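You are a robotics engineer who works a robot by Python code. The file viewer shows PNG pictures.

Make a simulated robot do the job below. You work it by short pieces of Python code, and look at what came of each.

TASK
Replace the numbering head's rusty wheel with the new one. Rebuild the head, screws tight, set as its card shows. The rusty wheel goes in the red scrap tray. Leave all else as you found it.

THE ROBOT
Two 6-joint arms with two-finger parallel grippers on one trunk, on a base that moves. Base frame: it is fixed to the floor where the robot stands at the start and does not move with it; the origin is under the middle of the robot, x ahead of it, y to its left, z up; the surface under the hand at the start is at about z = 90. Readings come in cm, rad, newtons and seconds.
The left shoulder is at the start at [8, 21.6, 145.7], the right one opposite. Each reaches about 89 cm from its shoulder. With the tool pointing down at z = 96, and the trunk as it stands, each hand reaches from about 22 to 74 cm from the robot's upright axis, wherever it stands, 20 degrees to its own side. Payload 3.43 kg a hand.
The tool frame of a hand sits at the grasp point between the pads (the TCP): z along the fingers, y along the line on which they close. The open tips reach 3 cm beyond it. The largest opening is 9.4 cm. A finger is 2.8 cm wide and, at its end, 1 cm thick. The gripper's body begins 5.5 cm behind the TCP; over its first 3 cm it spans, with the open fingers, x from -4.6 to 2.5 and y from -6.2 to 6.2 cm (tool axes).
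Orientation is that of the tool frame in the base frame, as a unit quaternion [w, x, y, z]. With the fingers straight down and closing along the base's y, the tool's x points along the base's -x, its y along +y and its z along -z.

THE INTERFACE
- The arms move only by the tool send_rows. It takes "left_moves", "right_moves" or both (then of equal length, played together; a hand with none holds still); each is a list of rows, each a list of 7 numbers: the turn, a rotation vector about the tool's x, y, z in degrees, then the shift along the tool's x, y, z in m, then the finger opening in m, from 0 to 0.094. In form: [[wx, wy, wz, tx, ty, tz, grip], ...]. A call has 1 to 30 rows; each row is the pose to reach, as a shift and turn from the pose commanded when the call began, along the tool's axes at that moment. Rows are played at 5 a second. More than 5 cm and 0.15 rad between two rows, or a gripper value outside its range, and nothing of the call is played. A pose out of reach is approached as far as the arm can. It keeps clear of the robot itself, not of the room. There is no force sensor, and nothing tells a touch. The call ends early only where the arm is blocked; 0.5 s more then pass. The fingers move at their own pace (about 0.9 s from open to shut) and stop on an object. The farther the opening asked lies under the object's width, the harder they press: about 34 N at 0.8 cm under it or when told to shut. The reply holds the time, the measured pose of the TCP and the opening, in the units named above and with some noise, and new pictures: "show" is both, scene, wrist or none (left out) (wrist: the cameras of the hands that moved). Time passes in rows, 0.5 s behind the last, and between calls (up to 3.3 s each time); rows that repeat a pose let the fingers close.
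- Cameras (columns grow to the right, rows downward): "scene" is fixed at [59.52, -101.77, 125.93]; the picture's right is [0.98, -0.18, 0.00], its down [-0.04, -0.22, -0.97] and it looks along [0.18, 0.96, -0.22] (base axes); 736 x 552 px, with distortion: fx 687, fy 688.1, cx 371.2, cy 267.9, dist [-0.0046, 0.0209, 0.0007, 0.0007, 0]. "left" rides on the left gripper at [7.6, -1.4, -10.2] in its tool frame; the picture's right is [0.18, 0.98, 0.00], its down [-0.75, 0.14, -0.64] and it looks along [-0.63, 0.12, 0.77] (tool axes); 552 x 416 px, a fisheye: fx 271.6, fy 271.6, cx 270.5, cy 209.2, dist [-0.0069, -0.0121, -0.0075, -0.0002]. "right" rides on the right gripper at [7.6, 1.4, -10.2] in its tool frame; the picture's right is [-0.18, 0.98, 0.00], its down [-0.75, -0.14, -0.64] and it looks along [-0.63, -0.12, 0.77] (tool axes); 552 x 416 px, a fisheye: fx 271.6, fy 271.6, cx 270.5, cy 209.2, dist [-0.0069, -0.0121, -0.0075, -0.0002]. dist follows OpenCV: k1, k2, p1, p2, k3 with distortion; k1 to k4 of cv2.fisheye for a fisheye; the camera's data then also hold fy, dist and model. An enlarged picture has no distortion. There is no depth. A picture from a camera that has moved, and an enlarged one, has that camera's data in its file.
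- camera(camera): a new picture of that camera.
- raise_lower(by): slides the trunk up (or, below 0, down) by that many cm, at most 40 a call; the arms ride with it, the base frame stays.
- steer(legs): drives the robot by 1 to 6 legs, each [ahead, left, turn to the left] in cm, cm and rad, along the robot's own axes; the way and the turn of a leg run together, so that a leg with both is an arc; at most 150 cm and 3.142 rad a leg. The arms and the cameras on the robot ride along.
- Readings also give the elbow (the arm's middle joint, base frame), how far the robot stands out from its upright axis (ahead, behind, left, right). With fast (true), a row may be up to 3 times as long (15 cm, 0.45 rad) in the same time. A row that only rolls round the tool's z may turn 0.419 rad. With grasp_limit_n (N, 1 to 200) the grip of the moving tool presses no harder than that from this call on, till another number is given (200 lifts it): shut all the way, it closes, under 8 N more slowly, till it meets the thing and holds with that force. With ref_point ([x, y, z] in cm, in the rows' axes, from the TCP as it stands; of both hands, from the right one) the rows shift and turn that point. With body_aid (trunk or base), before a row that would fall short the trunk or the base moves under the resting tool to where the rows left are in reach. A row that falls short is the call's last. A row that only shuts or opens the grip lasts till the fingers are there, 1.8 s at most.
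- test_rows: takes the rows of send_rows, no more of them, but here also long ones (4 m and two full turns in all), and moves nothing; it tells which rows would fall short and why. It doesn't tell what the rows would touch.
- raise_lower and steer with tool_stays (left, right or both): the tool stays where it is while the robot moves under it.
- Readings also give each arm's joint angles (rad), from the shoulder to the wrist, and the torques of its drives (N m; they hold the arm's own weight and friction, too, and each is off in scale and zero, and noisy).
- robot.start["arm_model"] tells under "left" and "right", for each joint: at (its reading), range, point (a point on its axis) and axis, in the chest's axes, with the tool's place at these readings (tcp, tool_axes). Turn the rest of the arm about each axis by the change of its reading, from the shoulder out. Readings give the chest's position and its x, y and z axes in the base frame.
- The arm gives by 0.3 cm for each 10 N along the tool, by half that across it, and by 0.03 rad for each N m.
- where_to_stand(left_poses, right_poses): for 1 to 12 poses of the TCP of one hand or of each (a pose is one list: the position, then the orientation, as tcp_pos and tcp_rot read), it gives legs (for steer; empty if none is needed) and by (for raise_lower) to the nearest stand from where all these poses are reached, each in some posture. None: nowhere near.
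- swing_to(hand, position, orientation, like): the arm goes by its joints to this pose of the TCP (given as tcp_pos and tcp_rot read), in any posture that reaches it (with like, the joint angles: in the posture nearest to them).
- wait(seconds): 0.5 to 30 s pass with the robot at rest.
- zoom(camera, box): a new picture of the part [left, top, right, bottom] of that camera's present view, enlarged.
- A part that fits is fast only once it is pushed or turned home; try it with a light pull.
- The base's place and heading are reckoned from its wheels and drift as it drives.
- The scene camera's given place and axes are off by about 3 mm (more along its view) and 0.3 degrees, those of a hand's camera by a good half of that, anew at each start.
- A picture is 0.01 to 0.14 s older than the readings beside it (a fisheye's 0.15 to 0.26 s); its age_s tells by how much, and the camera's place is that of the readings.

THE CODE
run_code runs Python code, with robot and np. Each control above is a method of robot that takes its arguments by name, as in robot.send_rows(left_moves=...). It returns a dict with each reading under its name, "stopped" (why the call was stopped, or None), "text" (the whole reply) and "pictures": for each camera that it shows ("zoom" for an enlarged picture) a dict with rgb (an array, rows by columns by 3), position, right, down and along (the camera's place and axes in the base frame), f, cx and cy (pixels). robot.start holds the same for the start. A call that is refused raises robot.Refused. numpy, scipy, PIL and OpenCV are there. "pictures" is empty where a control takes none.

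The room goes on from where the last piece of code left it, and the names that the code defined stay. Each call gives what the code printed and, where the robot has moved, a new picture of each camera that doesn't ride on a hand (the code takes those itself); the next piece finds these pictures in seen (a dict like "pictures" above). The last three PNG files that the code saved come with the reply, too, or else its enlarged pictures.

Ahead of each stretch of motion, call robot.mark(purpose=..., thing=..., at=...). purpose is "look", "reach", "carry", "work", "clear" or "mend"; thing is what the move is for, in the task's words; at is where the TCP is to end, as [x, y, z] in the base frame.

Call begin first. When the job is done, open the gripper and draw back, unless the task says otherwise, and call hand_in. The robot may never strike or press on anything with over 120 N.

Request:
begin()

```text
The code runs in /workdir/runs/start0.
time_s: 0.0
left_tcp_pos: [53.99, 18.83, 99.92]
left_tcp_rot: [0.0, 0.0, 1.0, 0.0]
left_gripper_width: 9.42
left_joint angles: [-0.059, 0.326, 0.0, 1.613, 0.0, -1.939, 0.059]
left_joint torques: [-0.95, 15.43, -0.56, 6.91, -0.07, -0.12, -0.13]
left_elbow: [22.93, 20.78, 112.55]
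right_tcp_pos: [48.8, -15.19, 100.08]
right_tcp_rot: [0.001, 0.0, 1.0, 0.0]
right_gripper_width: 9.37
right_joint angles: [-0.152, 0.199, 0.0, 1.794, 0.0, -1.993, 0.152]
right_joint torques: [-0.7, 12.73, 0.73, 7.58, 0.12, 0.09, -0.01]
right_elbow: [18.81, -19.95, 110.89]
trunk travel left (down, up): [-78.8, 5.2]
robot x, y, heading: [-0.02, -0.36, -0.0]
stands out: [58.6, 33.2, 30.5, 30.4]
chest position: [0.14, 0.03, 145.69]
chest axes: [[1.0, 0.0, -0.0002], [0.0, 1.0, 0.0], [0.0002, 0.0, 1.0]]
at 0 s; pictures: scene
```

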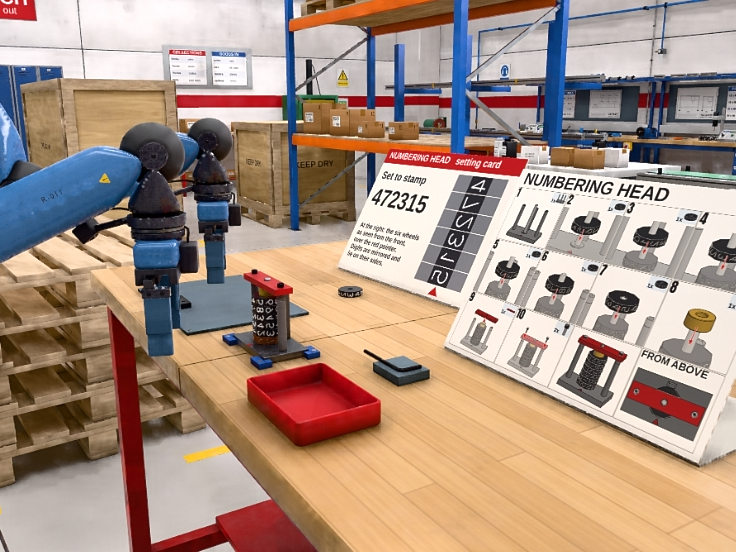

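```python
from PIL import Image
import cv2
def save(p,name):
    Image.fromarray(np.asarray(p['rgb']).astype(np.uint8)).save(name)
def zoom(cam,box,name):
    r=robot.zoom(camera=cam,box=box)
    p=r['pictures']['zoom']; save(p,name); return p
print(robot.start.keys())
print(robot.start['arm_model'])
z1=zoom('scene',[440,160,736,470],'a.png')
z2=zoom('scene',[330,140,540,310],'b.png')
z3=zoom('scene',[200,255,340,375],'c.png')
print({k:v for k,v in z3.items() if k!='rgb'}, z3['rgb'].shape)
```

```text
dict_keys(['stopped', 'text', 'time_s', 'left_tcp_pos', 'left_tcp_rot', 'left_gripper_width', 'left_joint angles', 'left_joint torques', 'left_elbow', 'right_tcp_pos', 'right_tcp_rot', 'right_gripper_width', 'right_joint angles', 'right_joint torques', 'right_elbow', 'trunk travel left (down, up)', 'robot x, y, heading', 'stands out', 'chest position', 'chest axes', 'pictures', 'arm_model'])
{'left': {'at': [-0.05847, 0.3269, 0.0, 1.61199, 0.0, -1.93889, 0.05847], 'range': [[-1.8675, 1.8675], [-1.15192, 2.16421], [0.0, 0.0], [0.03491, 2.56563], [-2.86234, 2.86234], [-2.00713, 2.00713], [-3.00197, 3.00197]], 'point': [[7.96, 21.56, 10.21], [7.97, 21.56, 0.02], [11.45, 21.36, -10.27], [23.09, 20.68, -33.11], [33.88, 20.04, -32.91], [54.0, 18.86, -25.13], [54.0, 18.86, -32.13]], 'axis': [[-0.0002, 0.0, 1.0], [-0.0585, -0.9983, 0.0], [0.0, 0.0, 0.0], [-0.0585, -0.9983, 0.0], [-0.9314, 0.0546, -0.36], [-0.0585, -0.9983, -0.0001], [-0.0002, 0.0, 1.0]], 'slides': [False, False, False, False, False, False, False], 'tcp': [54.0, 18.87, -45.63], 'tool_axes': [[-1.0, 0.0001, -0.0002], [0.0001, 1.0, 0.0], [0.0002, 0.0, -1.0]]}, 'right': {'at': [-0.15219, 0.19879, 0.0, 1.7942, 0.0, -1.99299, 0.15219], 'range': [[-1.8675, 1.8675], [-1.15192, 2.16421], [0.0, 0.0], [0.03491, 2.56563], [-2.86234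, 2.86234], [-2.00713, 2.00713], [-3.00197, 3.00197]], 'point': [[7.96, -21.56, 10.21], [7.97, -21.56, 0.02], [10.09, -21.24, -10.64], [18.63, -19.93, -34.77], [29.3, -18.29, -33.98], [48.76, -15.31, -25.13], [48.77, -15.31, -32.13]], 'axis': [[0.0002, 0.0, -1.0], [0.1516, -0.9884, 0.0], [0.0, 0.0, 0.0], [0.1516, -0.9884, 0.0], [0.9016, 0.1383, 0.4099], [0.1516, -0.9884, 0.0001], [0.0002, -0.0001, -1.0]], 'slides': [False, False, False, False, False, False, False], 'tcp': [48.77, -15.31, -45.63], 'tool_axes': [[-1.0, 0.0, -0.0002], [0.0, 1.0, -0.0001], [0.0002, -0.0001, -1.0]]}}
{'position': array([  59.52, -101.77,  125.93]), 'right': array([ 0.9832, -0.1824,  0.    ]), 'down': array([-0.041 , -0.2209, -0.9744]), 'along': array([ 0.1777,  0.9581, -0.2247]), 'f': 3156.8, 'cx': 833.2, 'cy': 59.1, 'age_s': 0.019} (550, 736, 3)
at 0 s; pictures: a.png, b.png, c.png
```

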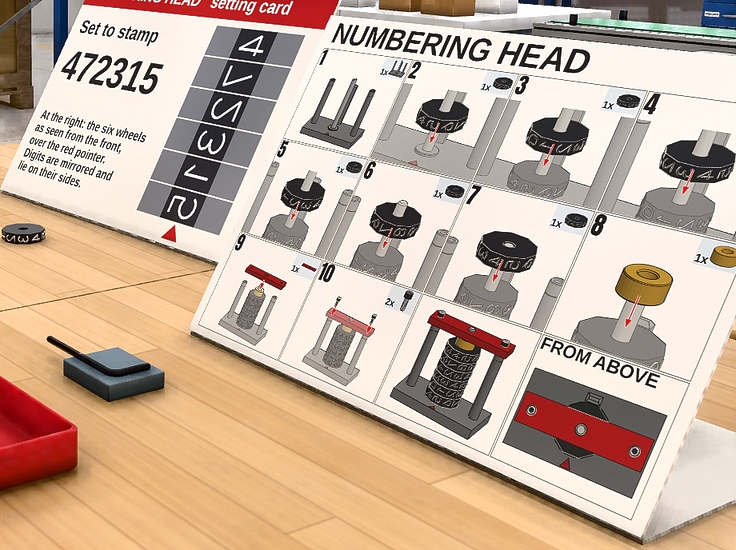

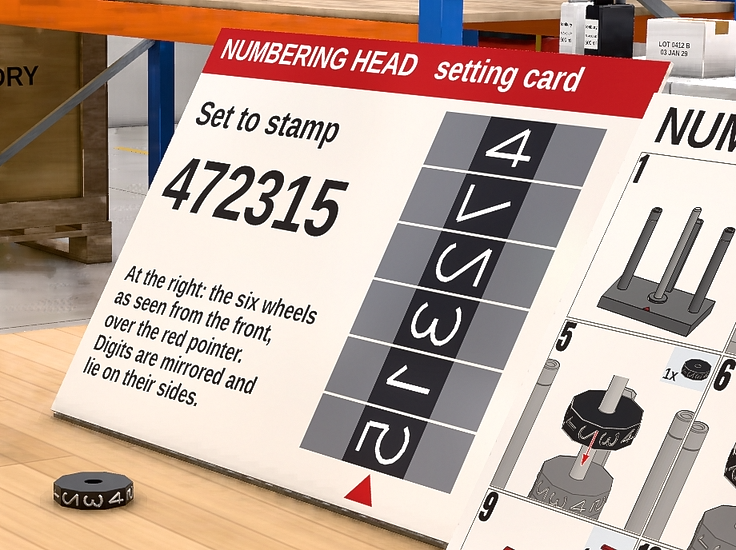

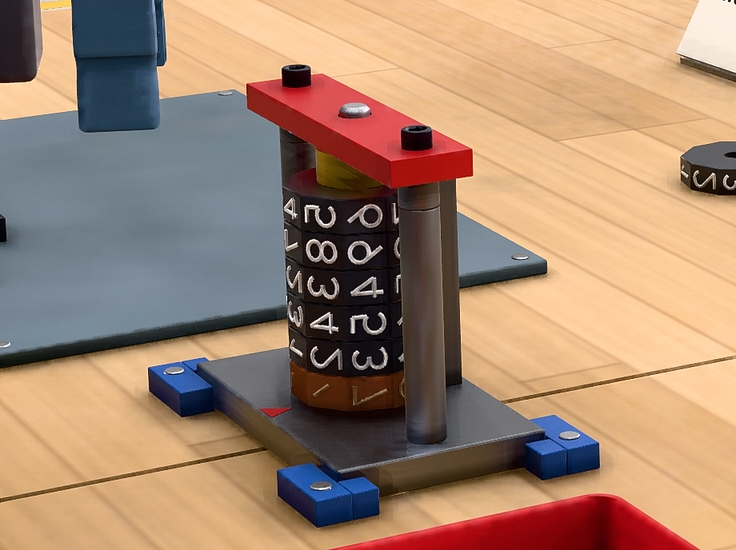

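```python
z1=zoom('scene',[540,325,720,460],'a.png')
z2=zoom('scene',[450,290,570,380],'b.png')
z3=zoom('scene',[480,190,620,295],'c.png')
```

```text
at 0 s; pictures: a.png, b.png, c.png
```

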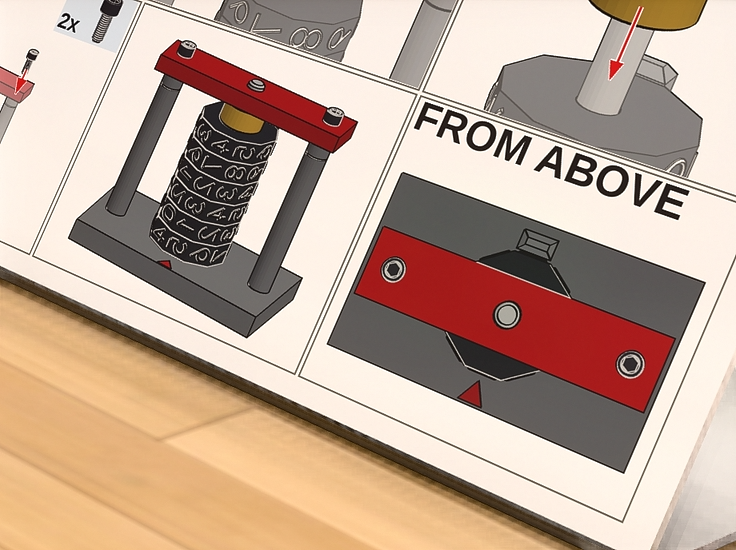

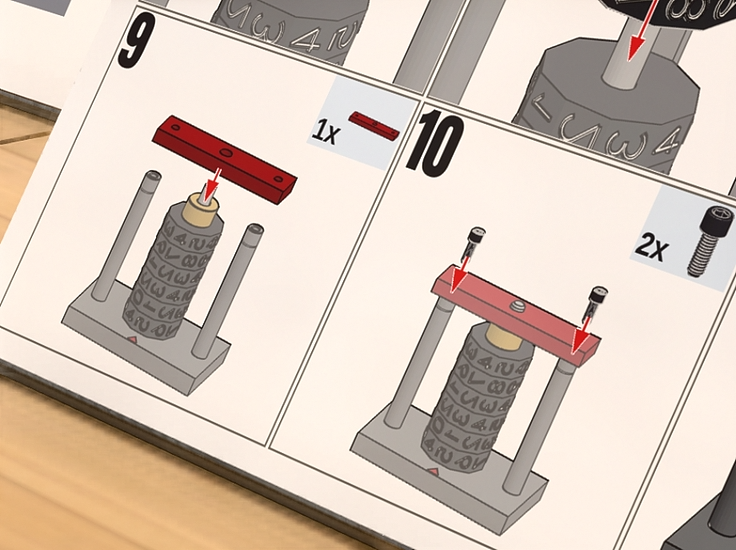

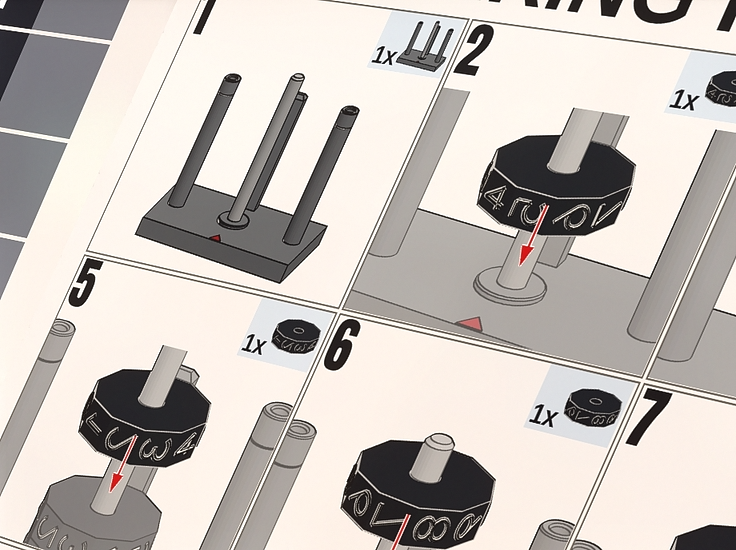

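```python
def cam(c,name=None):
    r=robot.camera(camera=c); p=r['pictures'][c]
    if name: save(p,name)
    return p
L0=cam('left','a.png');R0=cam('right','b.png')
print({k:v for k,v in L0.items() if k!='rgb'})
print({k:v for k,v in R0.items() if k!='rgb'})
z3=zoom('scene',[150,250,290,355],'c.png')
```

```text
{'position': array([ 46.4 ,  17.41, 110.16]), 'right': array([-1.839e-01,  9.829e-01,  6.000e-04]), 'down': array([0.7535, 0.1406, 0.6423]), 'along': array([ 0.6312,  0.1186, -0.7665]), 'f': 271.6, 'cx': 270.5, 'cy': 209.2, 'fy': 271.6, 'dist': array([-0.0069, -0.0121, -0.0075, -0.0002]), 'model': 'fisheye', 'age_s': 0.216}
{'position': array([ 41.28, -13.82, 110.26]), 'right': array([1.846e-01, 9.828e-01, 2.000e-04]), 'down': array([ 0.7526, -0.1415,  0.643 ]), 'along': array([ 0.632 , -0.1187, -0.7658]), 'f': 271.6, 'cx': 270.5, 'cy': 209.2, 'fy': 271.6, 'dist': array([-0.0069, -0.0121, -0.0075, -0.0002]), 'model': 'fisheye', 'age_s': 0.223}
at 0 s; pictures: a.png, b.png, c.png
```

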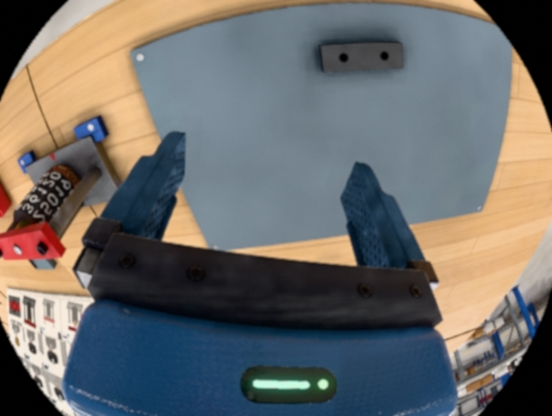

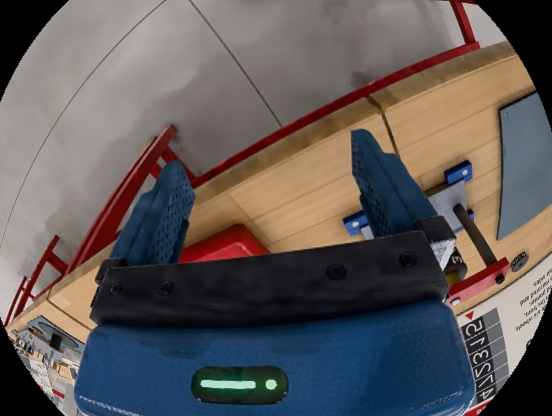

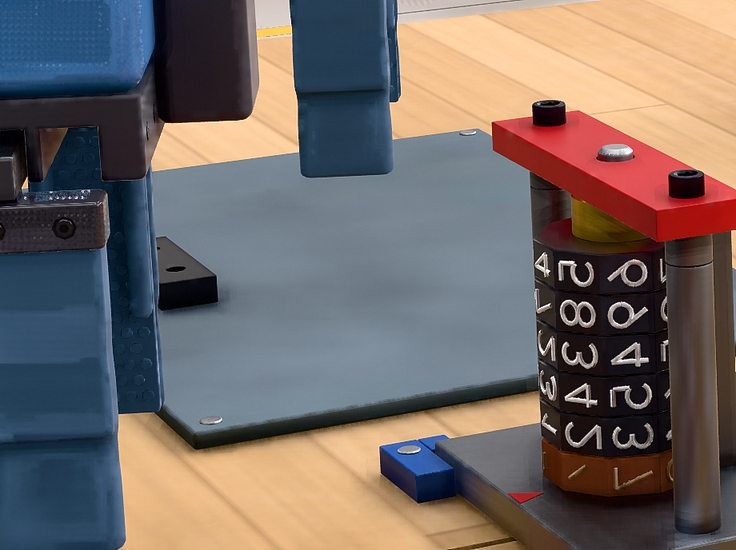

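```python
zk=zoom('scene',[350,335,440,400],'a.png')
zw=zoom('scene',[325,275,375,312],'b.png')
zh=zoom('scene',[225,262,315,330],'c.png')
for z in (zk,zw,zh): print(z['f'],z['cx'],z['cy'],z['rgb'].shape)
```

```text
5619.4 173.4 -537.9 (550, 736, 3)
10107.4 680.1 -100.8 (550, 736, 3)
5565.6 1188.1 48.1 (550, 736, 3)
at 0 s; pictures: a.png, b.png, c.png
```

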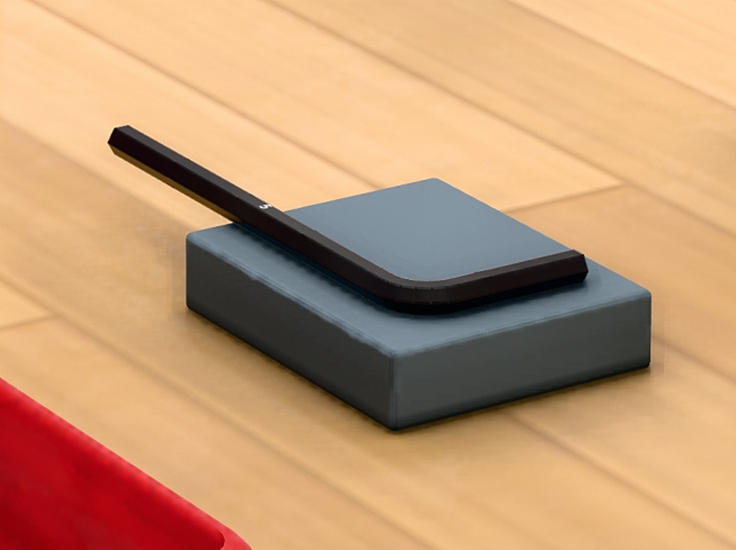

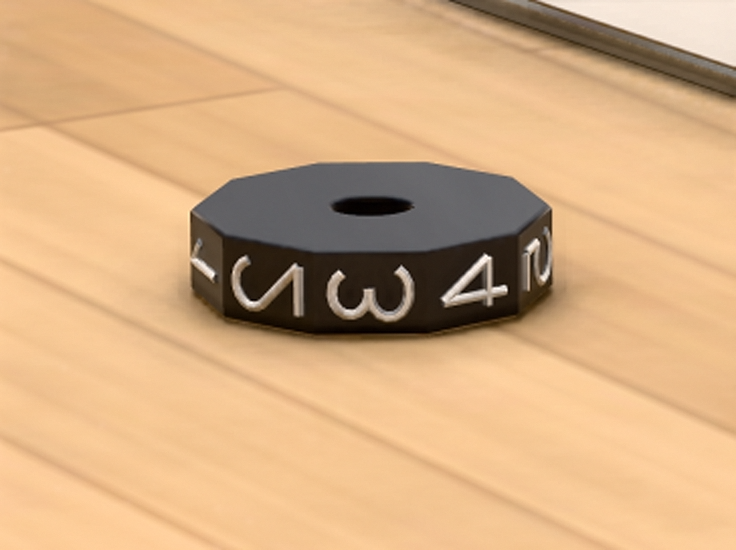

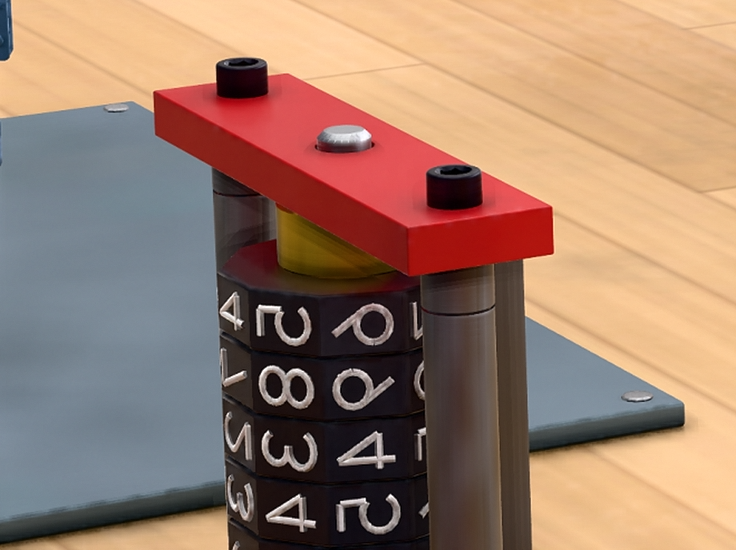

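```python
zl1=zoom('left',[0,100,160,290],'a.png')
zl2=zoom('left',[300,10,420,100],'b.png')
zr1=zoom('right',[400,140,552,330],'c.png')
for z in (zl1,zl2,zr1): print({k:v for k,v in z.items() if k!='rgb'},z['rgb'].shape)
```

```text
{'position': array([ 46.4 ,  17.41, 110.16]), 'right': array([-1.839e-01,  9.829e-01,  6.000e-04]), 'down': array([0.7535, 0.1406, 0.6423]), 'along': array([ 0.6312,  0.1186, -0.7665]), 'f': 206.1, 'cx': 441.7, 'cy': 441.7, 'age_s': 0.216} (552, 552, 3)
{'position': array([ 46.4 ,  17.41, 110.16]), 'right': array([-1.839e-01,  9.829e-01,  6.000e-04]), 'down': array([0.7535, 0.1406, 0.6423]), 'along': array([ 0.6312,  0.1186, -0.7665]), 'f': 789.2, 'cx': -91.5, 'cy': 873.2, 'age_s': 0.216} (552, 552, 3)
{'position': array([ 41.28, -13.82, 110.26]), 'right': array([1.846e-01, 9.828e-01, 2.000e-04]), 'down': array([ 0.7526, -0.1415,  0.643 ]), 'along': array([ 0.632 , -0.1187, -0.7658]), 'f': 209.9, 'cx': 101.8, 'cy': 101.8, 'age_s': 0.223} (552, 552, 3)
at 0 s; pictures: a.png, b.png, c.png
```

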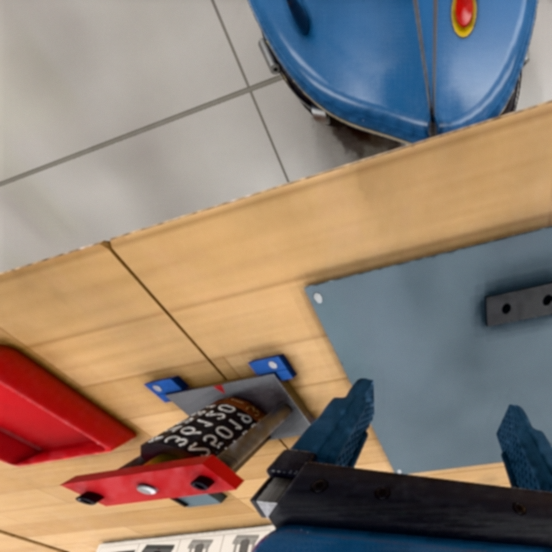

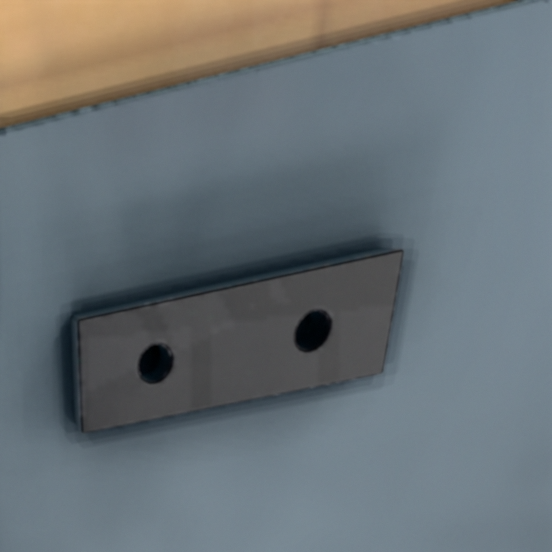

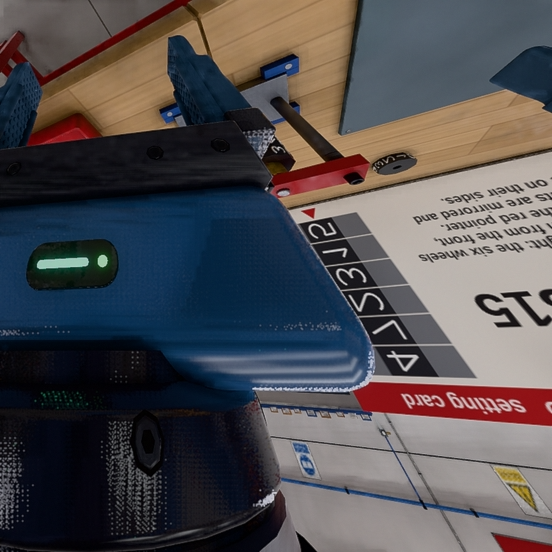

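```python
import numpy as np
from scipy.spatial.transform import Rotation as Rot
np.set_printoptions(precision=3,suppress=True,linewidth=160)
def ray(p,u,v):
    f=p['f']; fy=p.get('fy',f)
    d=p.get('dist',None)
    if d is not None and np.any(np.asarray(d)!=0):
        K=np.array([[f,0,p['cx']],[0,fy,p['cy']],[0,0,1.]])
        pt=np.array([[[u,v]]],float)
        if p.get('model')=='fisheye':
            xd=(u-p['cx'])/f; yd=(v-p['cy'])/fy
            td=np.hypot(xd,yd); t=td
            for i in range(50):
                t=td/(1+d[0]*t**2+d[1]*t**4+d[2]*t**6+d[3]*t**8)
            s=np.sin(t)/max(td,1e-9)
            r=xd*s*p['right']+yd*s*p['down']+np.cos(t)*p['along']
            return np.array(p['position'],float),r/np.linalg.norm(r)
        x,y=cv2.undistortPoints(pt,K,np.asarray(d,float))[0,0]
    else:
        x=(u-p['cx'])/f; y=(v-p['cy'])/fy
    r=x*np.array(p['right'])+y*np.array(p['down'])+np.array(p['along'])
    return np.array(p['position'],float),r/np.linalg.norm(r)
def proj(p,P):
    P=np.asarray(P,float); q=P-np.array(p['position'])
    x=q@np.array(p['right']);y=q@np.array(p['down']);z=q@np.array(p['along'])
    f=p['f']; fy=p.get('fy',f); d=p.get('dist',None)
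    if d is not None and p.get('model')=='fisheye':
        r=np.hypot(x,y); t=np.arctan2(r,z)
        td=t*(1+d[0]*t**2+d[1]*t**4+d[2]*t**6+d[3]*t**8)
        return np.stack([p['cx']+f*td*x/r,p['cy']+fy*td*y/r],-1)
    x=x/z;y=y/z
    if d is not None and len(d)==5:
        r2=x*x+y*y; k=1+d[0]*r2+d[1]*r2**2+d[4]*r2**3
        x,y=x*k+2*d[2]*x*y+d[3]*(r2+2*x*x), y*k+d[2]*(r2+2*y*y)+2*d[3]*x*y
    return np.stack([p['cx']+f*x,p['cy']+fy*y],-1)
def onz(p,u,v,z):
    o,r=ray(p,u,v); return o+r*(z-o[2])/r[2]
def tri(*obs):
    A=np.zeros((3,3));b=np.zeros(3);rs=[]
    for p,u,v in obs:
        o,r=ray(p,u,v); M=np.eye(3)-np.outer(r,r); A+=M;b+=M@o; rs.append((o,r))
    X=np.linalg.solve(A,b)
    return X,[round(float(np.linalg.norm(np.cross(X-o,r))),3) for o,r in rs]
S0=robot.start['pictures']['scene']
print({k:v for k,v in S0.items() if k!='rgb'})
print('far screw',tri((zh,242,63),(zl1,203,497)))
print('near screw',tri((zh,454,172),(zl1,88,498)))
print('spindle',tri((zh,345,131),(zl1,146,491)))
zc=z3
print('mat rivet',tri((zc,211,420),(zl1,318,298)))
print('blue clamp',tri((zc,410,450),(zl1,273,365)))
print('pointer',tri((zc,524,497),(zl1,219,387)))
for n,(p,u,v) in dict(kb1=(zk,393,430),kb2=(zk,650,367),kb3=(zk,187,307),w=(zw,372,300)).items(): print(n,onz(p,u,v,90))
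for u,v in [(156,363),(313,331),(78,320),(403,250),(383,373),(83,431)]: print(onz(zl2,u,v,91.4))
```

```text
{'position': array([  59.52, -101.77,  125.93]), 'right': array([ 0.983, -0.182,  0.   ]), 'down': array([-0.041, -0.221, -0.974]), 'along': array([ 0.178,  0.958, -0.225]), 'f': 687.0, 'cx': 371.2, 'cy': 267.9, 'fy': 688.1, 'dist': array([-0.005,  0.021,  0.001,  0.001,  0.   ]), 'model': 'radial', 'age_s': 0.019}
far screw (array([ 60.746,   3.811, 101.8  ]), [0.182, 0.182])
near screw (array([ 63.976,  -5.629, 101.451]), [0.294, 0.294])
spindle (array([ 62.302,  -1.043, 101.271]), [0.167, 0.167])
mat rivet (array([49.901,  8.421, 90.971]), [0.085, 0.085])
blue clamp (array([55.996,  3.488, 91.21 ]), [0.139, 0.139])
pointer (array([59.234, -2.237, 91.442]), [0.219, 0.219])
kb1 [ 78.656 -18.207  90.   ]
kb2 [ 83.481 -16.367  90.   ]
kb3 [ 76.354 -12.29   90.   ]
w [79.454 28.517 90.   ]
[47.772 22.744 91.4  ]
[46.699 25.579 91.4  ]
[47.38  20.974 91.4  ]
[45.236 26.595 91.4  ]
[47.089 27.331 91.4  ]
[49.204 21.693 91.4  ]
at 0 s; pictures: none, as the robot has not moved
```

```python
zf1=zoom('scene',[60,190,260,365],'a.png')
zf2=zoom('right',[70,110,260,300],'b.png')
zf3=zoom('right',[300,100,490,290],'c.png')
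for z in (zf1,zf2,zf3): print({k:v for k,v in z.items() if k!='rgb'},z['rgb'].shape)
```

```text
{'position': array([  59.52, -101.77,  125.93]), 'right': array([ 0.983, -0.182,  0.   ]), 'down': array([-0.041, -0.221, -0.974]), 'along': array([ 0.178,  0.958, -0.225]), 'f': 2162.6, 'cx': 1033.4, 'cy': 245.2, 'age_s': 0.019} (550, 736, 3)
{'position': array([ 41.28, -13.82, 110.26]), 'right': array([0.185, 0.983, 0.   ]), 'down': array([ 0.753, -0.141,  0.643]), 'along': array([ 0.632, -0.119, -0.766]), 'f': 580.7, 'cx': 574.3, 'cy': 289.4, 'age_s': 0.223} (552, 552, 3)
{'position': array([ 41.28, -13.82, 110.26]), 'right': array([0.185, 0.983, 0.   ]), 'down': array([ 0.753, -0.141,  0.643]), 'along': array([ 0.632, -0.119, -0.766]), 'f': 517.2, 'cx': -56.7, 'cy': 320.2, 'age_s': 0.223} (552, 552, 3)
at 0 s; pictures: a.png, b.png, c.png
```

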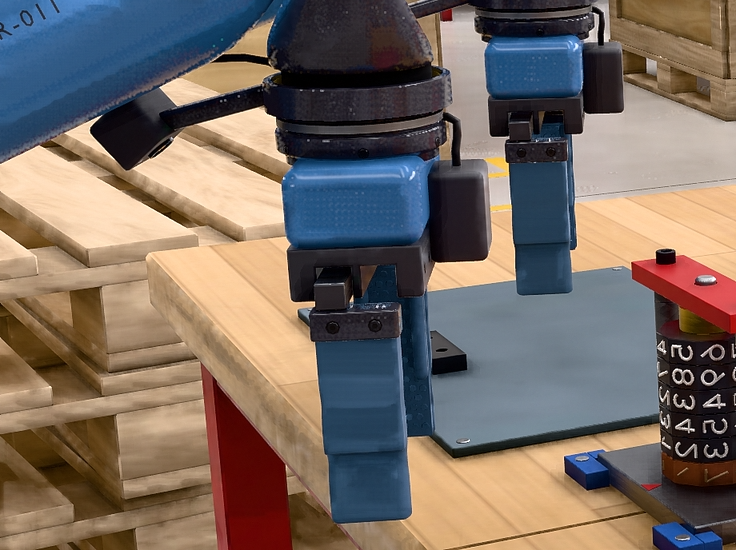

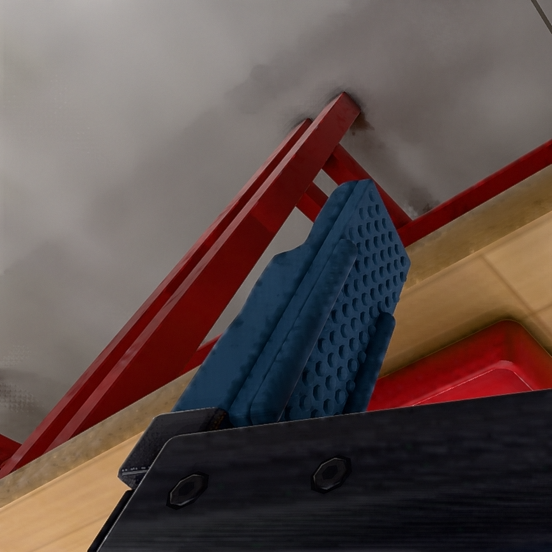

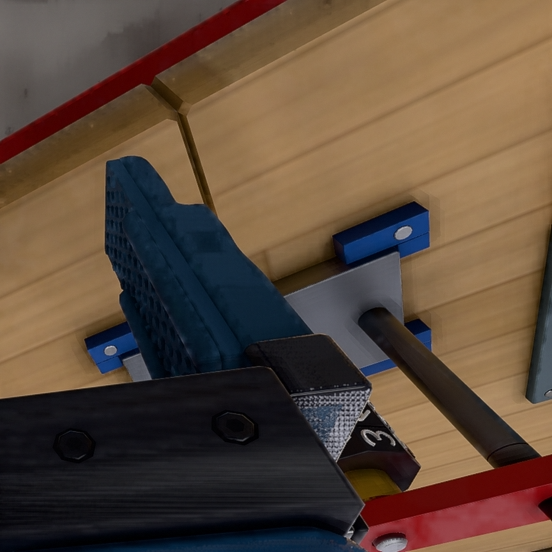

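```python
def q2R(q): return Rot.from_quat([q[1],q[2],q[3],q[0]]).as_matrix()
def R2q(R):
    q=Rot.from_matrix(R).as_quat(); return [float(q[3]),float(q[0]),float(q[1]),float(q[2])]
st=robot.start
Pr=np.array(st['right_tcp_pos']);Rr=q2R(st['right_tcp_rot'])
def onplane(p,u,v,P0,n):
    o,r=ray(p,u,v); return o+r*((P0-o)@n)/(r@n)
def totool(X): return Rr.T@(X-Pr)
print('finger -y, face x=+1.4')
for u,v in [(372,179),(358,180),(338,186),(304,243),(275,255),(245,305),(175,410),(230,420),(346,238),(355,250),(275,424)]:
    print((u,v),totool(onplane(zf2,u,v,Pr+Rr[:,0]*1.4,Rr[:,0])))
print('finger +y')
for u,v in [(107,160),(122,158),(145,160),(176,203),(205,205),(240,250),(312,335),(250,345),(372,385)]:
    print((u,v),totool(onplane(zf3,u,v,Pr+Rr[:,0]*1.4,Rr[:,0])))
print('far edge',totool(onplane(zf2,411,262,Pr-Rr[:,0]*1.4,Rr[:,0])),totool(onplane(zf2,393,315,Pr-Rr[:,0]*1.4,Rr[:,0])),totool(onplane(zf3,106,252,Pr-Rr[:,0]*1.4,Rr[:,0])))
print('scene, on plane y=-5.7')
for u,v in [(333,522),(411,518),(328,455),(407,451)]:
    print(totool(onplane(zf1,u,v,Pr-Rr[:,1]*5.7,Rr[:,1])))
for u,v in [(311,308),(402,304),(311,342),(402,338)]:
    print('clamp',totool(onplane(zf1,u,v,Pr-Rr[:,1]*6.9,Rr[:,1])))
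for u,v in [(288,250),(427,246),(290,301),(427,297),(285,175),(425,165)]:
    print('body',totool(onplane(zf1,u,v,Pr-Rr[:,1]*5.0,Rr[:,1])))
for u,v in [(90,128),(127,170),(158,87),(178,130),(268,92),(490,258),(488,162)]:
    print('cam',totool(onplane(zf1,u,v,Pr,Rr[:,1])))
```

```text
finger -y, face x=+1.4
(372, 179) [ 1.4   -4.893  2.629]
(358, 180) [ 1.4   -5.288  2.709]
(338, 186) [ 1.4   -5.777  2.569]
(304, 243) [ 1.4   -5.744  0.11 ]
(275, 255) [ 1.4   -6.298 -0.188]
(245, 305) [ 1.4   -6.224 -1.82 ]
(175, 410) [ 1.4   -6.243 -4.339]
(230, 420) [ 1.4   -5.106 -4.695]
(346, 238) [ 1.4   -4.747  0.035]
(355, 250) [ 1.4   -4.378 -0.494]
(275, 424) [ 1.4   -4.283 -4.884]
finger +y
(107, 160) [1.4   4.534 2.742]
(122, 158) [1.4   4.904 2.706]
(145, 160) [1.4   5.381 2.368]
(176, 203) [1.4   5.366 0.061]
(205, 205) [ 1.4    5.869 -0.211]
(240, 250) [ 1.4    5.837 -1.977]
(312, 335) [ 1.4    5.868 -4.366]
(250, 345) [ 1.4    4.964 -4.407]
(372, 385) [ 1.4    6.082 -5.423]
far edge [-1.4   -4.996  2.873] [-1.4   -4.97   0.653] [-1.4    4.529  2.671]
scene, on plane y=-5.7
[ 1.225 -5.7    2.726]
[-1.625 -5.7    2.762]
[ 1.214 -5.7    0.066]
[-1.652 -5.7    0.088]
clamp [ 1.222 -6.9   -5.945]
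clamp [-1.976 -6.9   -5.937]
clamp [ 1.317 -6.9   -4.667]
clamp [-1.892 -6.9   -4.65 ]
body [ 2.158 -5.    -7.718]
body [-2.812 -5.    -7.651]
body [ 2.234 -5.    -5.776]
body [-2.689 -5.    -5.689]
body [  2.048  -5.    -10.538]
body [ -2.935  -5.    -10.727]
cam [  9.794   0.    -11.691]
cam [  8.612   0.    -10.016]
cam [  7.203   0.    -13.191]
cam [  6.624   0.    -11.506]
cam [  3.211   0.    -12.876]
cam [-4.722  0.    -5.939]
cam [-4.867  0.    -9.833]
at 0 s; pictures: none, as the robot has not moved
```

```python
from scipy.optimize import least_squares
AM=robot.start['arm_model']
def fk(h,q,chest=np.array([0.14,0.03,145.69]),CA=np.eye(3),allp=False):
    m=AM[h]; R=np.eye(3); t=np.zeros(3); pts=[];axs=[]
    for i in range(7):
        a=np.array(m['axis'][i]);p=np.array(m['point'][i])
        pts.append(chest+CA@(R@p+t)); axs.append(CA@R@a)
        if np.linalg.norm(a)<.5: continue
        Ri=Rot.from_rotvec(a/np.linalg.norm(a)*(q[i]-m['at'][i])).as_matrix()
        t=t+R@(p-Ri@p); R=R@Ri
    P=chest+CA@(R@np.array(m['tcp'])+t); RR=CA@R@np.array(m['tool_axes']).T
    if allp: return P,RR,np.array(pts),np.array(axs)
    return P,RR
IDX=[0,1,3,4,5,6]
def ik(h,P,R,q0=None,chest=np.array([0.14,0.03,145.69]),CA=np.eye(3),lim=False):
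    m=AM[h]; q=np.array(m['at'] if q0 is None else q0,float)
    for it in range(100):
        p,r,pts,axs=fk(h,q,chest,CA,True)
        e=np.r_[(P-p)/30,Rot.from_matrix(R@r.T).as_rotvec()]
        if np.linalg.norm(e)<1e-5: break
        J=np.array([np.r_[np.cross(axs[i],p-pts[i])/30,axs[i]] for i in IDX]).T
        dq=J.T@np.linalg.solve(J@J.T+1e-4*np.eye(6),e)
        s=np.abs(dq).max()
        if s>0.3: dq*=0.3/s
        q[IDX]+=dq
    rg=np.array(m['range']); marg=np.minimum(q-rg[:,0],rg[:,1]-q)[IDX]
    return q,float(np.linalg.norm(e)),float(marg.min())
RD=np.diag([-1.,1,-1])
def Rz(d): return Rot.from_euler('z',d,degrees=True).as_matrix()
def Ry(d): return Rot.from_euler('y',d,degrees=True).as_matrix()
def Rx(d): return Rot.from_euler('x',d,degrees=True).as_matrix()
def ori(az,tilt=0,roll=0):
    # fingers lean by tilt toward azimuth az; roll about tool z (0: camera underneath/toward robot)
    return Rz(az)@Ry(-tilt)@RD@Rz(roll)
for up in (0,5):
  ch=np.array([0.14,0.03,145.69+up])
  for h in ('left','right'):
    for P in ([60.7,3.8],[64,-5.6]):
        print(up,h,P,[ (z,round(ik(h,np.array(P+[z]),RD,chest=ch)[2],2),round(ik(h,np.array(P+[z]),RD,chest=ch)[1],3)) for z in (104,107,110,113)])
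# table edge
for u,v in [(0,272),(107,242),(290,182),(551,98)]: print(onz(zl1,u,v,90))
for u,v in [(90,273),(185,367),(352,551)]: print('edge',onz(S0,u,v,90))
print('mat',[onz(L0,u,v,90.5) for u,v in [(132,50),(214,247),(484,212),(508,33)]], onz(zc,479,129,90.5), onz(zh,684,404,90.5))
print('tray',[onz(S0,u,v,93) for u,v in [(246,380),(322,362),(381,401),(295,424)]], onz(S0,297,445,90))
print('cards',[onz(S0,u,v,90) for u,v in [(338,268),(458,309),(444,347),(698,465)]])
```

```text
0 left [60.7, 3.8] [(104, 0.13, 0.0), (107, 0.05, 0.0), (110, -0.03, 0.0), (113, -0.1, 0.0)]
0 left [64, -5.6] [(104, 0.35, 0.0), (107, 0.26, 0.0), (110, 0.17, 0.0), (113, 0.1, 0.0)]
0 right [60.7, 3.8] [(104, 0.21, 0.0), (107, 0.12, 0.0), (110, 0.05, 0.0), (113, -0.02, 0.0)]
0 right [64, -5.6] [(104, 0.2, 0.0), (107, 0.12, 0.0), (110, 0.04, 0.0), (113, -0.03, 0.0)]
5 left [60.7, 3.8] [(104, 0.27, 0.0), (107, 0.18, 0.0), (110, 0.1, 0.0), (113, 0.02, 0.0)]
5 left [64, -5.6] [(104, 0.52, 0.0), (107, 0.42, 0.0), (110, 0.31, 0.0), (113, 0.23, 0.0)]
5 right [60.7, 3.8] [(104, 0.36, 0.0), (107, 0.26, 0.0), (110, 0.18, 0.0), (113, 0.1, 0.0)]
5 right [64, -5.6] [(104, 0.35, 0.0), (107, 0.26, 0.0), (110, 0.17, 0.0), (113, 0.09, 0.0)]
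[ 52.695 -15.297  90.   ]
[49.297 -5.999 90.   ]
[44.061  7.408 90.   ]
[38.468 21.858 90.   ]
edge [24.575 58.065 90.   ]
edge [50.183 -5.726 90.   ]
edge [ 67.177 -51.644  90.   ]
mat [array([49.283,  7.474, 90.5  ]), array([69.035, 15.362, 90.5  ]), array([58.182, 46.546, 90.5  ]), array([38.122, 37.807, 90.5  ])] [58.163 48.104 90.5  ] [70.139 16.799 90.5  ]
tray [array([ 58.812, -19.722,  93.   ]), array([ 68.873, -15.202,  93.   ]), array([ 74.168, -29.012,  93.   ]), array([ 63.901, -33.191,  93.   ])] [ 64.123 -32.17   90.   ]
cards [array([80.322, 52.74 , 90.   ]), array([97.554, 15.323, 90.   ]), array([89.096, -4.291, 90.   ]), array([104.703, -44.043,  90.   ])]
at 0 s; pictures: none, as the robot has not moved
```

```python
zh2=zoom('scene',[225,305,315,372],'a.png')
zh3=zoom('scene',[240,265,300,310],'b.png')
zl3=zoom('left',[0,200,70,275],'c.png')
for z in (zh2,zh3,zl3): print({k:v for k,v in z.items() if k!='rgb'},z['rgb'].shape)
```

```text
{'position': array([  59.52, -101.77,  125.93]), 'right': array([ 0.983, -0.182,  0.   ]), 'down': array([-0.041, -0.221, -0.974]), 'along': array([ 0.178,  0.958, -0.225]), 'f': 5614.2, 'cx': 1195.3, 'cy': -301.0, 'age_s': 0.019} (550, 736, 3)
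{'position': array([  59.52, -101.77,  125.93]), 'right': array([ 0.983, -0.182,  0.   ]), 'down': array([-0.041, -0.221, -0.974]), 'along': array([ 0.178,  0.958, -0.225]), 'f': 8420.1, 'cx': 1608.9, 'cy': 35.3, 'age_s': 0.019} (550, 736, 3)
{'position': array([ 46.4 ,  17.41, 110.16]), 'right': array([-0.184,  0.983,  0.001]), 'down': array([0.753, 0.141, 0.642]), 'along': array([ 0.631,  0.119, -0.766]), 'f': 676.4, 'cx': 1175.7, 'cy': 151.7, 'age_s': 0.216} (552, 552, 3)
at 0 s; pictures: a.png, b.png, c.png
```

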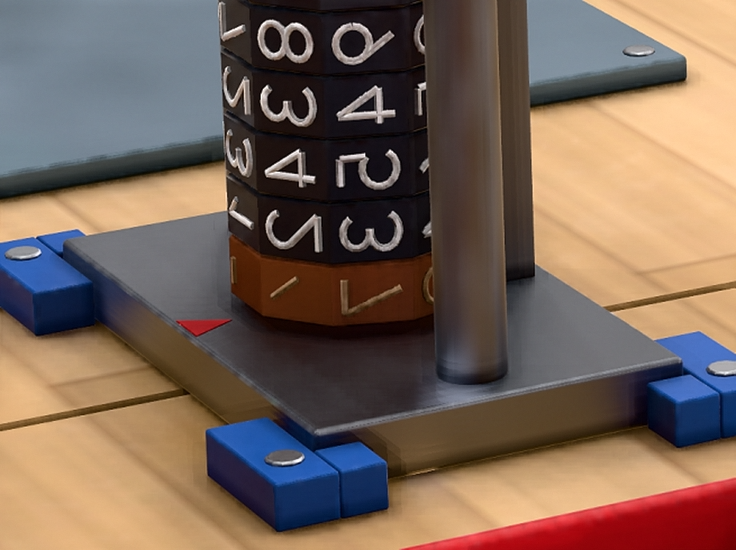

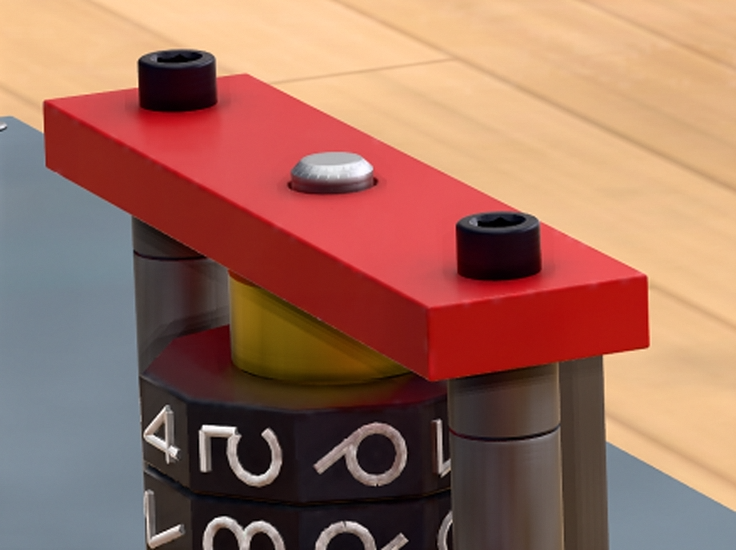

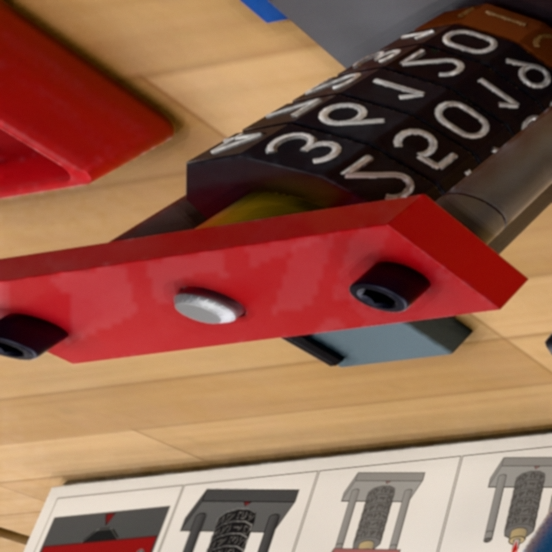

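```python
names=['hx','hy','psi','zb','bl','bw','bt','sp','sh','zp','pl','pw','R','zw','pitch','zs']
x0=dict(hx=62.3,hy=-1,psi=21,zb=101,bl=6.4,bw=1.5,bt=.9,sp=5,sh=.6,zp=91.2,pl=6.7,pw=3.8,R=2.45,zw=98.6,pitch=1.2,zs=101.3)
def HP(m,u,v,z):
    c,s=np.cos(np.radians(m['psi'])),np.sin(np.radians(m['psi']))
    return np.array([m['hx']+c*u-s*v,m['hy']+s*u+c*v,z])
def corner(m,a,z): # angle a from the front, + toward robot's right
    return HP(m,-m['R']*np.cos(np.radians(a)),-m['R']*np.sin(np.radians(a)),z)
obs=[(zh3,lambda m:HP(m,-m['bw'],m['bl'],m['zb']),(44,101)),(zh3,lambda m:HP(m,m['bw'],m['bl'],m['zb']),(248,73)),
(zh3,lambda m:HP(m,-m['bw'],-m['bl'],m['zb']),(428,309)),(zh3,lambda m:HP(m,m['bw'],-m['bl'],m['zb']),(648,275)),
(zh3,lambda m:HP(m,-m['bw'],-m['bl'],m['zb']-m['bt']),(429,381)),(zh3,lambda m:HP(m,m['bw'],-m['bl'],m['zb']-m['bt']),(649,347)),
(zh3,lambda m:HP(m,-m['bw'],m['bl'],m['zb']-m['bt']),(46,168)),
(zh3,lambda m:HP(m,0,m['sp'],m['zb']+m['sh']),(177,59)),(zh3,lambda m:HP(m,0,-m['sp'],m['zb']+m['sh']),(498,222)),
(zh3,lambda m:HP(m,0,0,m['zs']),(332,160)),
(zh3,lambda m:corner(m,54,m['zw']),(295,412)),(zh3,lambda m:corner(m,18,m['zw']),(189,399)),(zh3,lambda m:corner(m,-18,m['zw']),(140,375)),
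(zh2,lambda m:corner(m,54,m['zw']-5*m['pitch']),(328,266)),(zh2,lambda m:corner(m,54,m['zw']-6*m['pitch']),(330,327)),(zh2,lambda m:corner(m,18,m['zw']-6*m['pitch']),(262,316)),
(zh2,lambda m:HP(m,-m['pw'],m['pl'],m['zp']),(64,238)),(zh2,lambda m:HP(m,-m['pw'],-m['pl'],m['zp']),(316,433)),(zh2,lambda m:HP(m,m['pw'],-m['pl'],m['zp']),(682,360)),
(zl3,lambda m:HP(m,-m['bw'],m['bl'],m['zb']),(398,222)),(zl3,lambda m:HP(m,m['bw'],m['bl'],m['zb']),(501,309)),(zl3,lambda m:HP(m,m['bw'],-m['bl'],m['zb']),(72,362)),
(zl3,lambda m:HP(m,-m['bw'],m['bl'],m['zb']-m['bt']),(425,194)),(zl3,lambda m:HP(m,m['bw'],m['bl'],m['zb']-m['bt']),(527,279)),
(zl3,lambda m:HP(m,0,m['sp'],m['zb']+m['sh']),(379,297)),(zl3,lambda m:HP(m,0,0,m['zs']),(204,309)),
(zl1,lambda m:HP(m,-m['pw'],m['pl'],m['zp']),(274,373)),(zl1,lambda m:HP(m,-m['pw'],-m['pl'],m['zp']),(168,396)),(zl1,lambda m:HP(m,-m['bw'],-m['bl'],m['zb']),(62,485)),
]
def adj(p,d):
    Rm=Rot.from_rotvec(d[3:6]).as_matrix(); q=dict(p)
    q['position']=np.array(p['position'])+d[:3]
    for k in('right','down','along'): q[k]=Rm@np.array(p[k])
    return q
def res(x):
    m=dict(zip(names,x)); ds=x[len(names):len(names)+6]; dl=x[len(names)+6:]
    r=[]
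    for p,fn,uv in obs:
        sc=p['position'][1]<-50
        r+=list((proj(adj(p,ds if sc else dl),fn(m))-uv)/1.5)
    return np.r_[r,ds[:3]/.3,ds[3:]/.004,dl[:3]/.15,dl[3:]/.003]
sol=least_squares(res,np.r_[[x0[n] for n in names],np.zeros(12)])
M=dict(zip(names,sol.x)); print({k:round(v,3) for k,v in M.items()}); print(sol.x[len(names):]); print(np.round(sol.fun*1.5,1))
```

```text
{'hx': np.float64(62.424), 'hy': np.float64(-1.365), 'psi': np.float64(20.761), 'zb': np.float64(100.725), 'bl': np.float64(6.027), 'bw': np.float64(1.38), 'bt': np.float64(0.853), 'sp': np.float64(4.908), 'sh': np.float64(0.6), 'zp': np.float64(91.153), 'pl': np.float64(6.208), 'pw': np.float64(3.526), 'R': np.float64(2.389), 'zw': np.float64(98.511), 'pitch': np.float64(1.183), 'zs': np.float64(101.017)}
[-0.111 -0.065 -0.411 -0.     0.001 -0.002  0.028  0.016  0.103 -0.     0.003  0.002]
[-0.4 -0.7 -0.5  1.1 -0.1 -0.5 -0.8  1.6  1.3 -0.8  0.2  0.4  0.5 -2.3  0.7 -0.6 -1.  -0.2 -0.1  1.4 -1.4  1.  -1.7  1.4  1.1 -2.3  2.  -0.9  2.4 -0.   0.5
  0.6 -0.4  0.6 -0.2 -0.3 -0.9  0.6 -6.1  1.7  1.  -1.3  2.2 -1.1  2.9  0.5  2.6 -0.8  1.2 -0.4 -1.5  1.  -0.2  2.1 -3.5 -0.1 -1.6 -1.  -0.6 -0.3 -2.1 -0.1
  0.4 -0.7  0.3  0.2  1.  -0.2  1.7  1.2]
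at 0 s; pictures: none, as the robot has not moved
```

```python
DS=sol.x[len(names):len(names)+6].copy()
U=np.array([np.cos(np.radians(20.8)),np.sin(np.radians(20.8)),0]);V=np.array([-U[1],U[0],0]);Z=np.array([0,0,1.])
def uv(P): return np.array([P@U,P@V,P[2]])
for nm,d in (('raw',np.zeros(6)),('adj',DS)):
    k=adj(zk,d)
    b=onz(k,393,430,90); 
    top=onplane(k,393,355,b,np.array([0.2,1,0]))
    print(nm,'block corner',b,top)
    zt=top[2]
    for n,px in dict(c0=(393,355),c1=(651,291),c2=(436,178),c3=(186,234)).items(): print(n,onz(k,*px,zt),uv(onz(k,*px,zt)))
    for n,px in dict(longend=(122,126),shortend=(576,251),label=(266,206),s2=(450,279),l2=(360,258)).items(): print(n,onz(k,*px,zt+.5),uv(onz(k,*px,zt+.5)))
    w=adj(zw,d)
    print('wheel',[onz(w,*px,91.2) for px in [(372,205),(312,252),(430,250),(223,233),(519,229),(191,208),(552,205),(318,163),(427,162)]])
    print([onz(w,*px,90) for px in [(312,333),(430,332)]])
    print(uv(onz(k,393,430,90)))
```

```text
raw block corner [ 78.656 -18.207  90.   ] [ 78.645 -18.205  91.301]
c0 [ 78.645 -18.205  91.301] [ 67.055 -44.945  91.301]
c1 [ 83.508 -16.238  91.301] [ 72.299 -44.834  91.301]
c2 [ 81.203 -10.3    91.301] [ 72.253 -38.464  91.301]
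c3 [ 76.351 -12.206  91.301] [ 67.041 -38.524  91.301]
longend [75.977 -8.    91.801] [ 68.184 -34.458  91.801]
shortend [ 82.404 -15.477  91.801] [ 71.537 -43.731  91.801]
label [ 77.706 -12.432  91.801] [ 68.227 -39.216  91.801]
s2 [ 80.028 -16.343  91.801] [ 69.008 -43.696  91.801]
l2 [ 78.766 -15.132  91.801] [ 68.259 -42.117  91.801]
wheel [array([79.536, 28.987, 91.2  ]), array([78.376, 26.704, 91.2  ]), array([79.933, 26.52 , 91.2  ]), array([77.35 , 27.893, 91.2  ]), array([81.278, 27.377, 91.2  ]), array([77.108, 29.275, 91.2  ]), array([81.928, 28.543, 91.2  ]), array([79.154, 31.366, 91.2  ]), array([80.635, 31.147, 91.2  ])]
[array([78.412, 27.01 , 90.   ]), array([79.967, 26.773, 90.   ])]
[ 67.064 -44.951  90.   ]
adj block corner [ 78.415 -19.364  90.   ] [ 78.405 -19.362  91.285]
c0 [ 78.405 -19.362  91.285] [ 66.419 -45.942  91.285]
c1 [ 83.206 -17.441  91.285] [ 71.59  -45.852  91.285]
c2 [ 80.941 -11.573  91.285] [ 71.556 -39.562  91.285]
c3 [ 76.15  -13.434  91.285] [ 66.417 -39.6    91.285]
longend [75.785 -9.299 91.785] [ 67.544 -35.604  91.785]
shortend [ 82.114 -16.702  91.785] [ 70.831 -44.773  91.785]
label [ 77.485 -13.678  91.785] [ 67.577 -40.302  91.785]
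s2 [ 79.769 -17.546  91.785] [ 68.339 -44.729  91.785]
l2 [ 78.526 -16.347  91.785] [ 67.603 -43.166  91.785]
wheel [array([79.349, 27.128, 91.2  ]), array([78.201, 24.884, 91.2  ]), array([79.737, 24.694, 91.2  ]), array([77.192, 26.062, 91.2  ]), array([81.064, 25.532, 91.2  ]), array([76.955, 27.425, 91.2  ]), array([81.707, 26.678, 91.2  ]), array([78.976, 29.475, 91.2  ]), array([80.436, 29.251, 91.2  ])]
[array([78.245, 25.243, 90.   ]), array([79.779, 25.   , 90.   ])]
[ 66.428 -45.947  90.   ]
at 0 s; pictures: none, as the robot has not moved
```

```python
r=robot.camera(camera='right'); print(r.keys()); print(r['text'])
A=[]
for i in range(6):
    r=robot.camera(camera='right'); p=r['pictures']['right']
    print(p['position'],p['along'],r.get('right_tcp_pos'),r.get('time_s'))
print(robot.start['right_tcp_rot'],robot.start['left_tcp_rot'],robot.start['right_tcp_pos'])
print([a for a in dir(robot) if not a.startswith('_')])
r=robot.test_rows(right_moves=[[0,0,0,0,0,-0.02,0.09]]); print(r)
```

```text
dict_keys(['stopped', 'text', 'taken', 'pictures'])
taken
[ 41.28 -13.82 110.26] [ 0.632 -0.119 -0.766] None None
[ 41.28 -13.82 110.26] [ 0.632 -0.119 -0.766] None None
[ 41.28 -13.82 110.26] [ 0.632 -0.119 -0.766] None None
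[ 41.28 -13.82 110.26] [ 0.632 -0.119 -0.766] None None
[ 41.28 -13.82 110.26] [ 0.632 -0.119 -0.766] None None
[ 41.28 -13.82 110.26] [ 0.632 -0.119 -0.766] None None
[0.001, 0.0, 1.0, 0.0] [0.0, 0.0, 1.0, 0.0] [48.8, -15.19, 100.08]
['Refused', 'start']
{'stopped': None, 'text': 'right hand would fall short: row 1 (row 1: joint 5 at its end (1 is at the shoulder); short by 1.2 cm and 0.0 rad; the last pose is in reach with the trunk moved by 5.0 cm; with body_aid the robot looks for a place from which the rows are in reach)', 'right hand would fall short': 'row 1 (row 1: joint 5 at its end (1 is at the shoulder); short by 1.2 cm and 0.0 rad; the last pose is in reach with the trunk moved by 5.0 cm; with body_aid the robot looks for a place from which the rows are in reach)', 'pictures': {}}
at 0 s; pictures: scene
```

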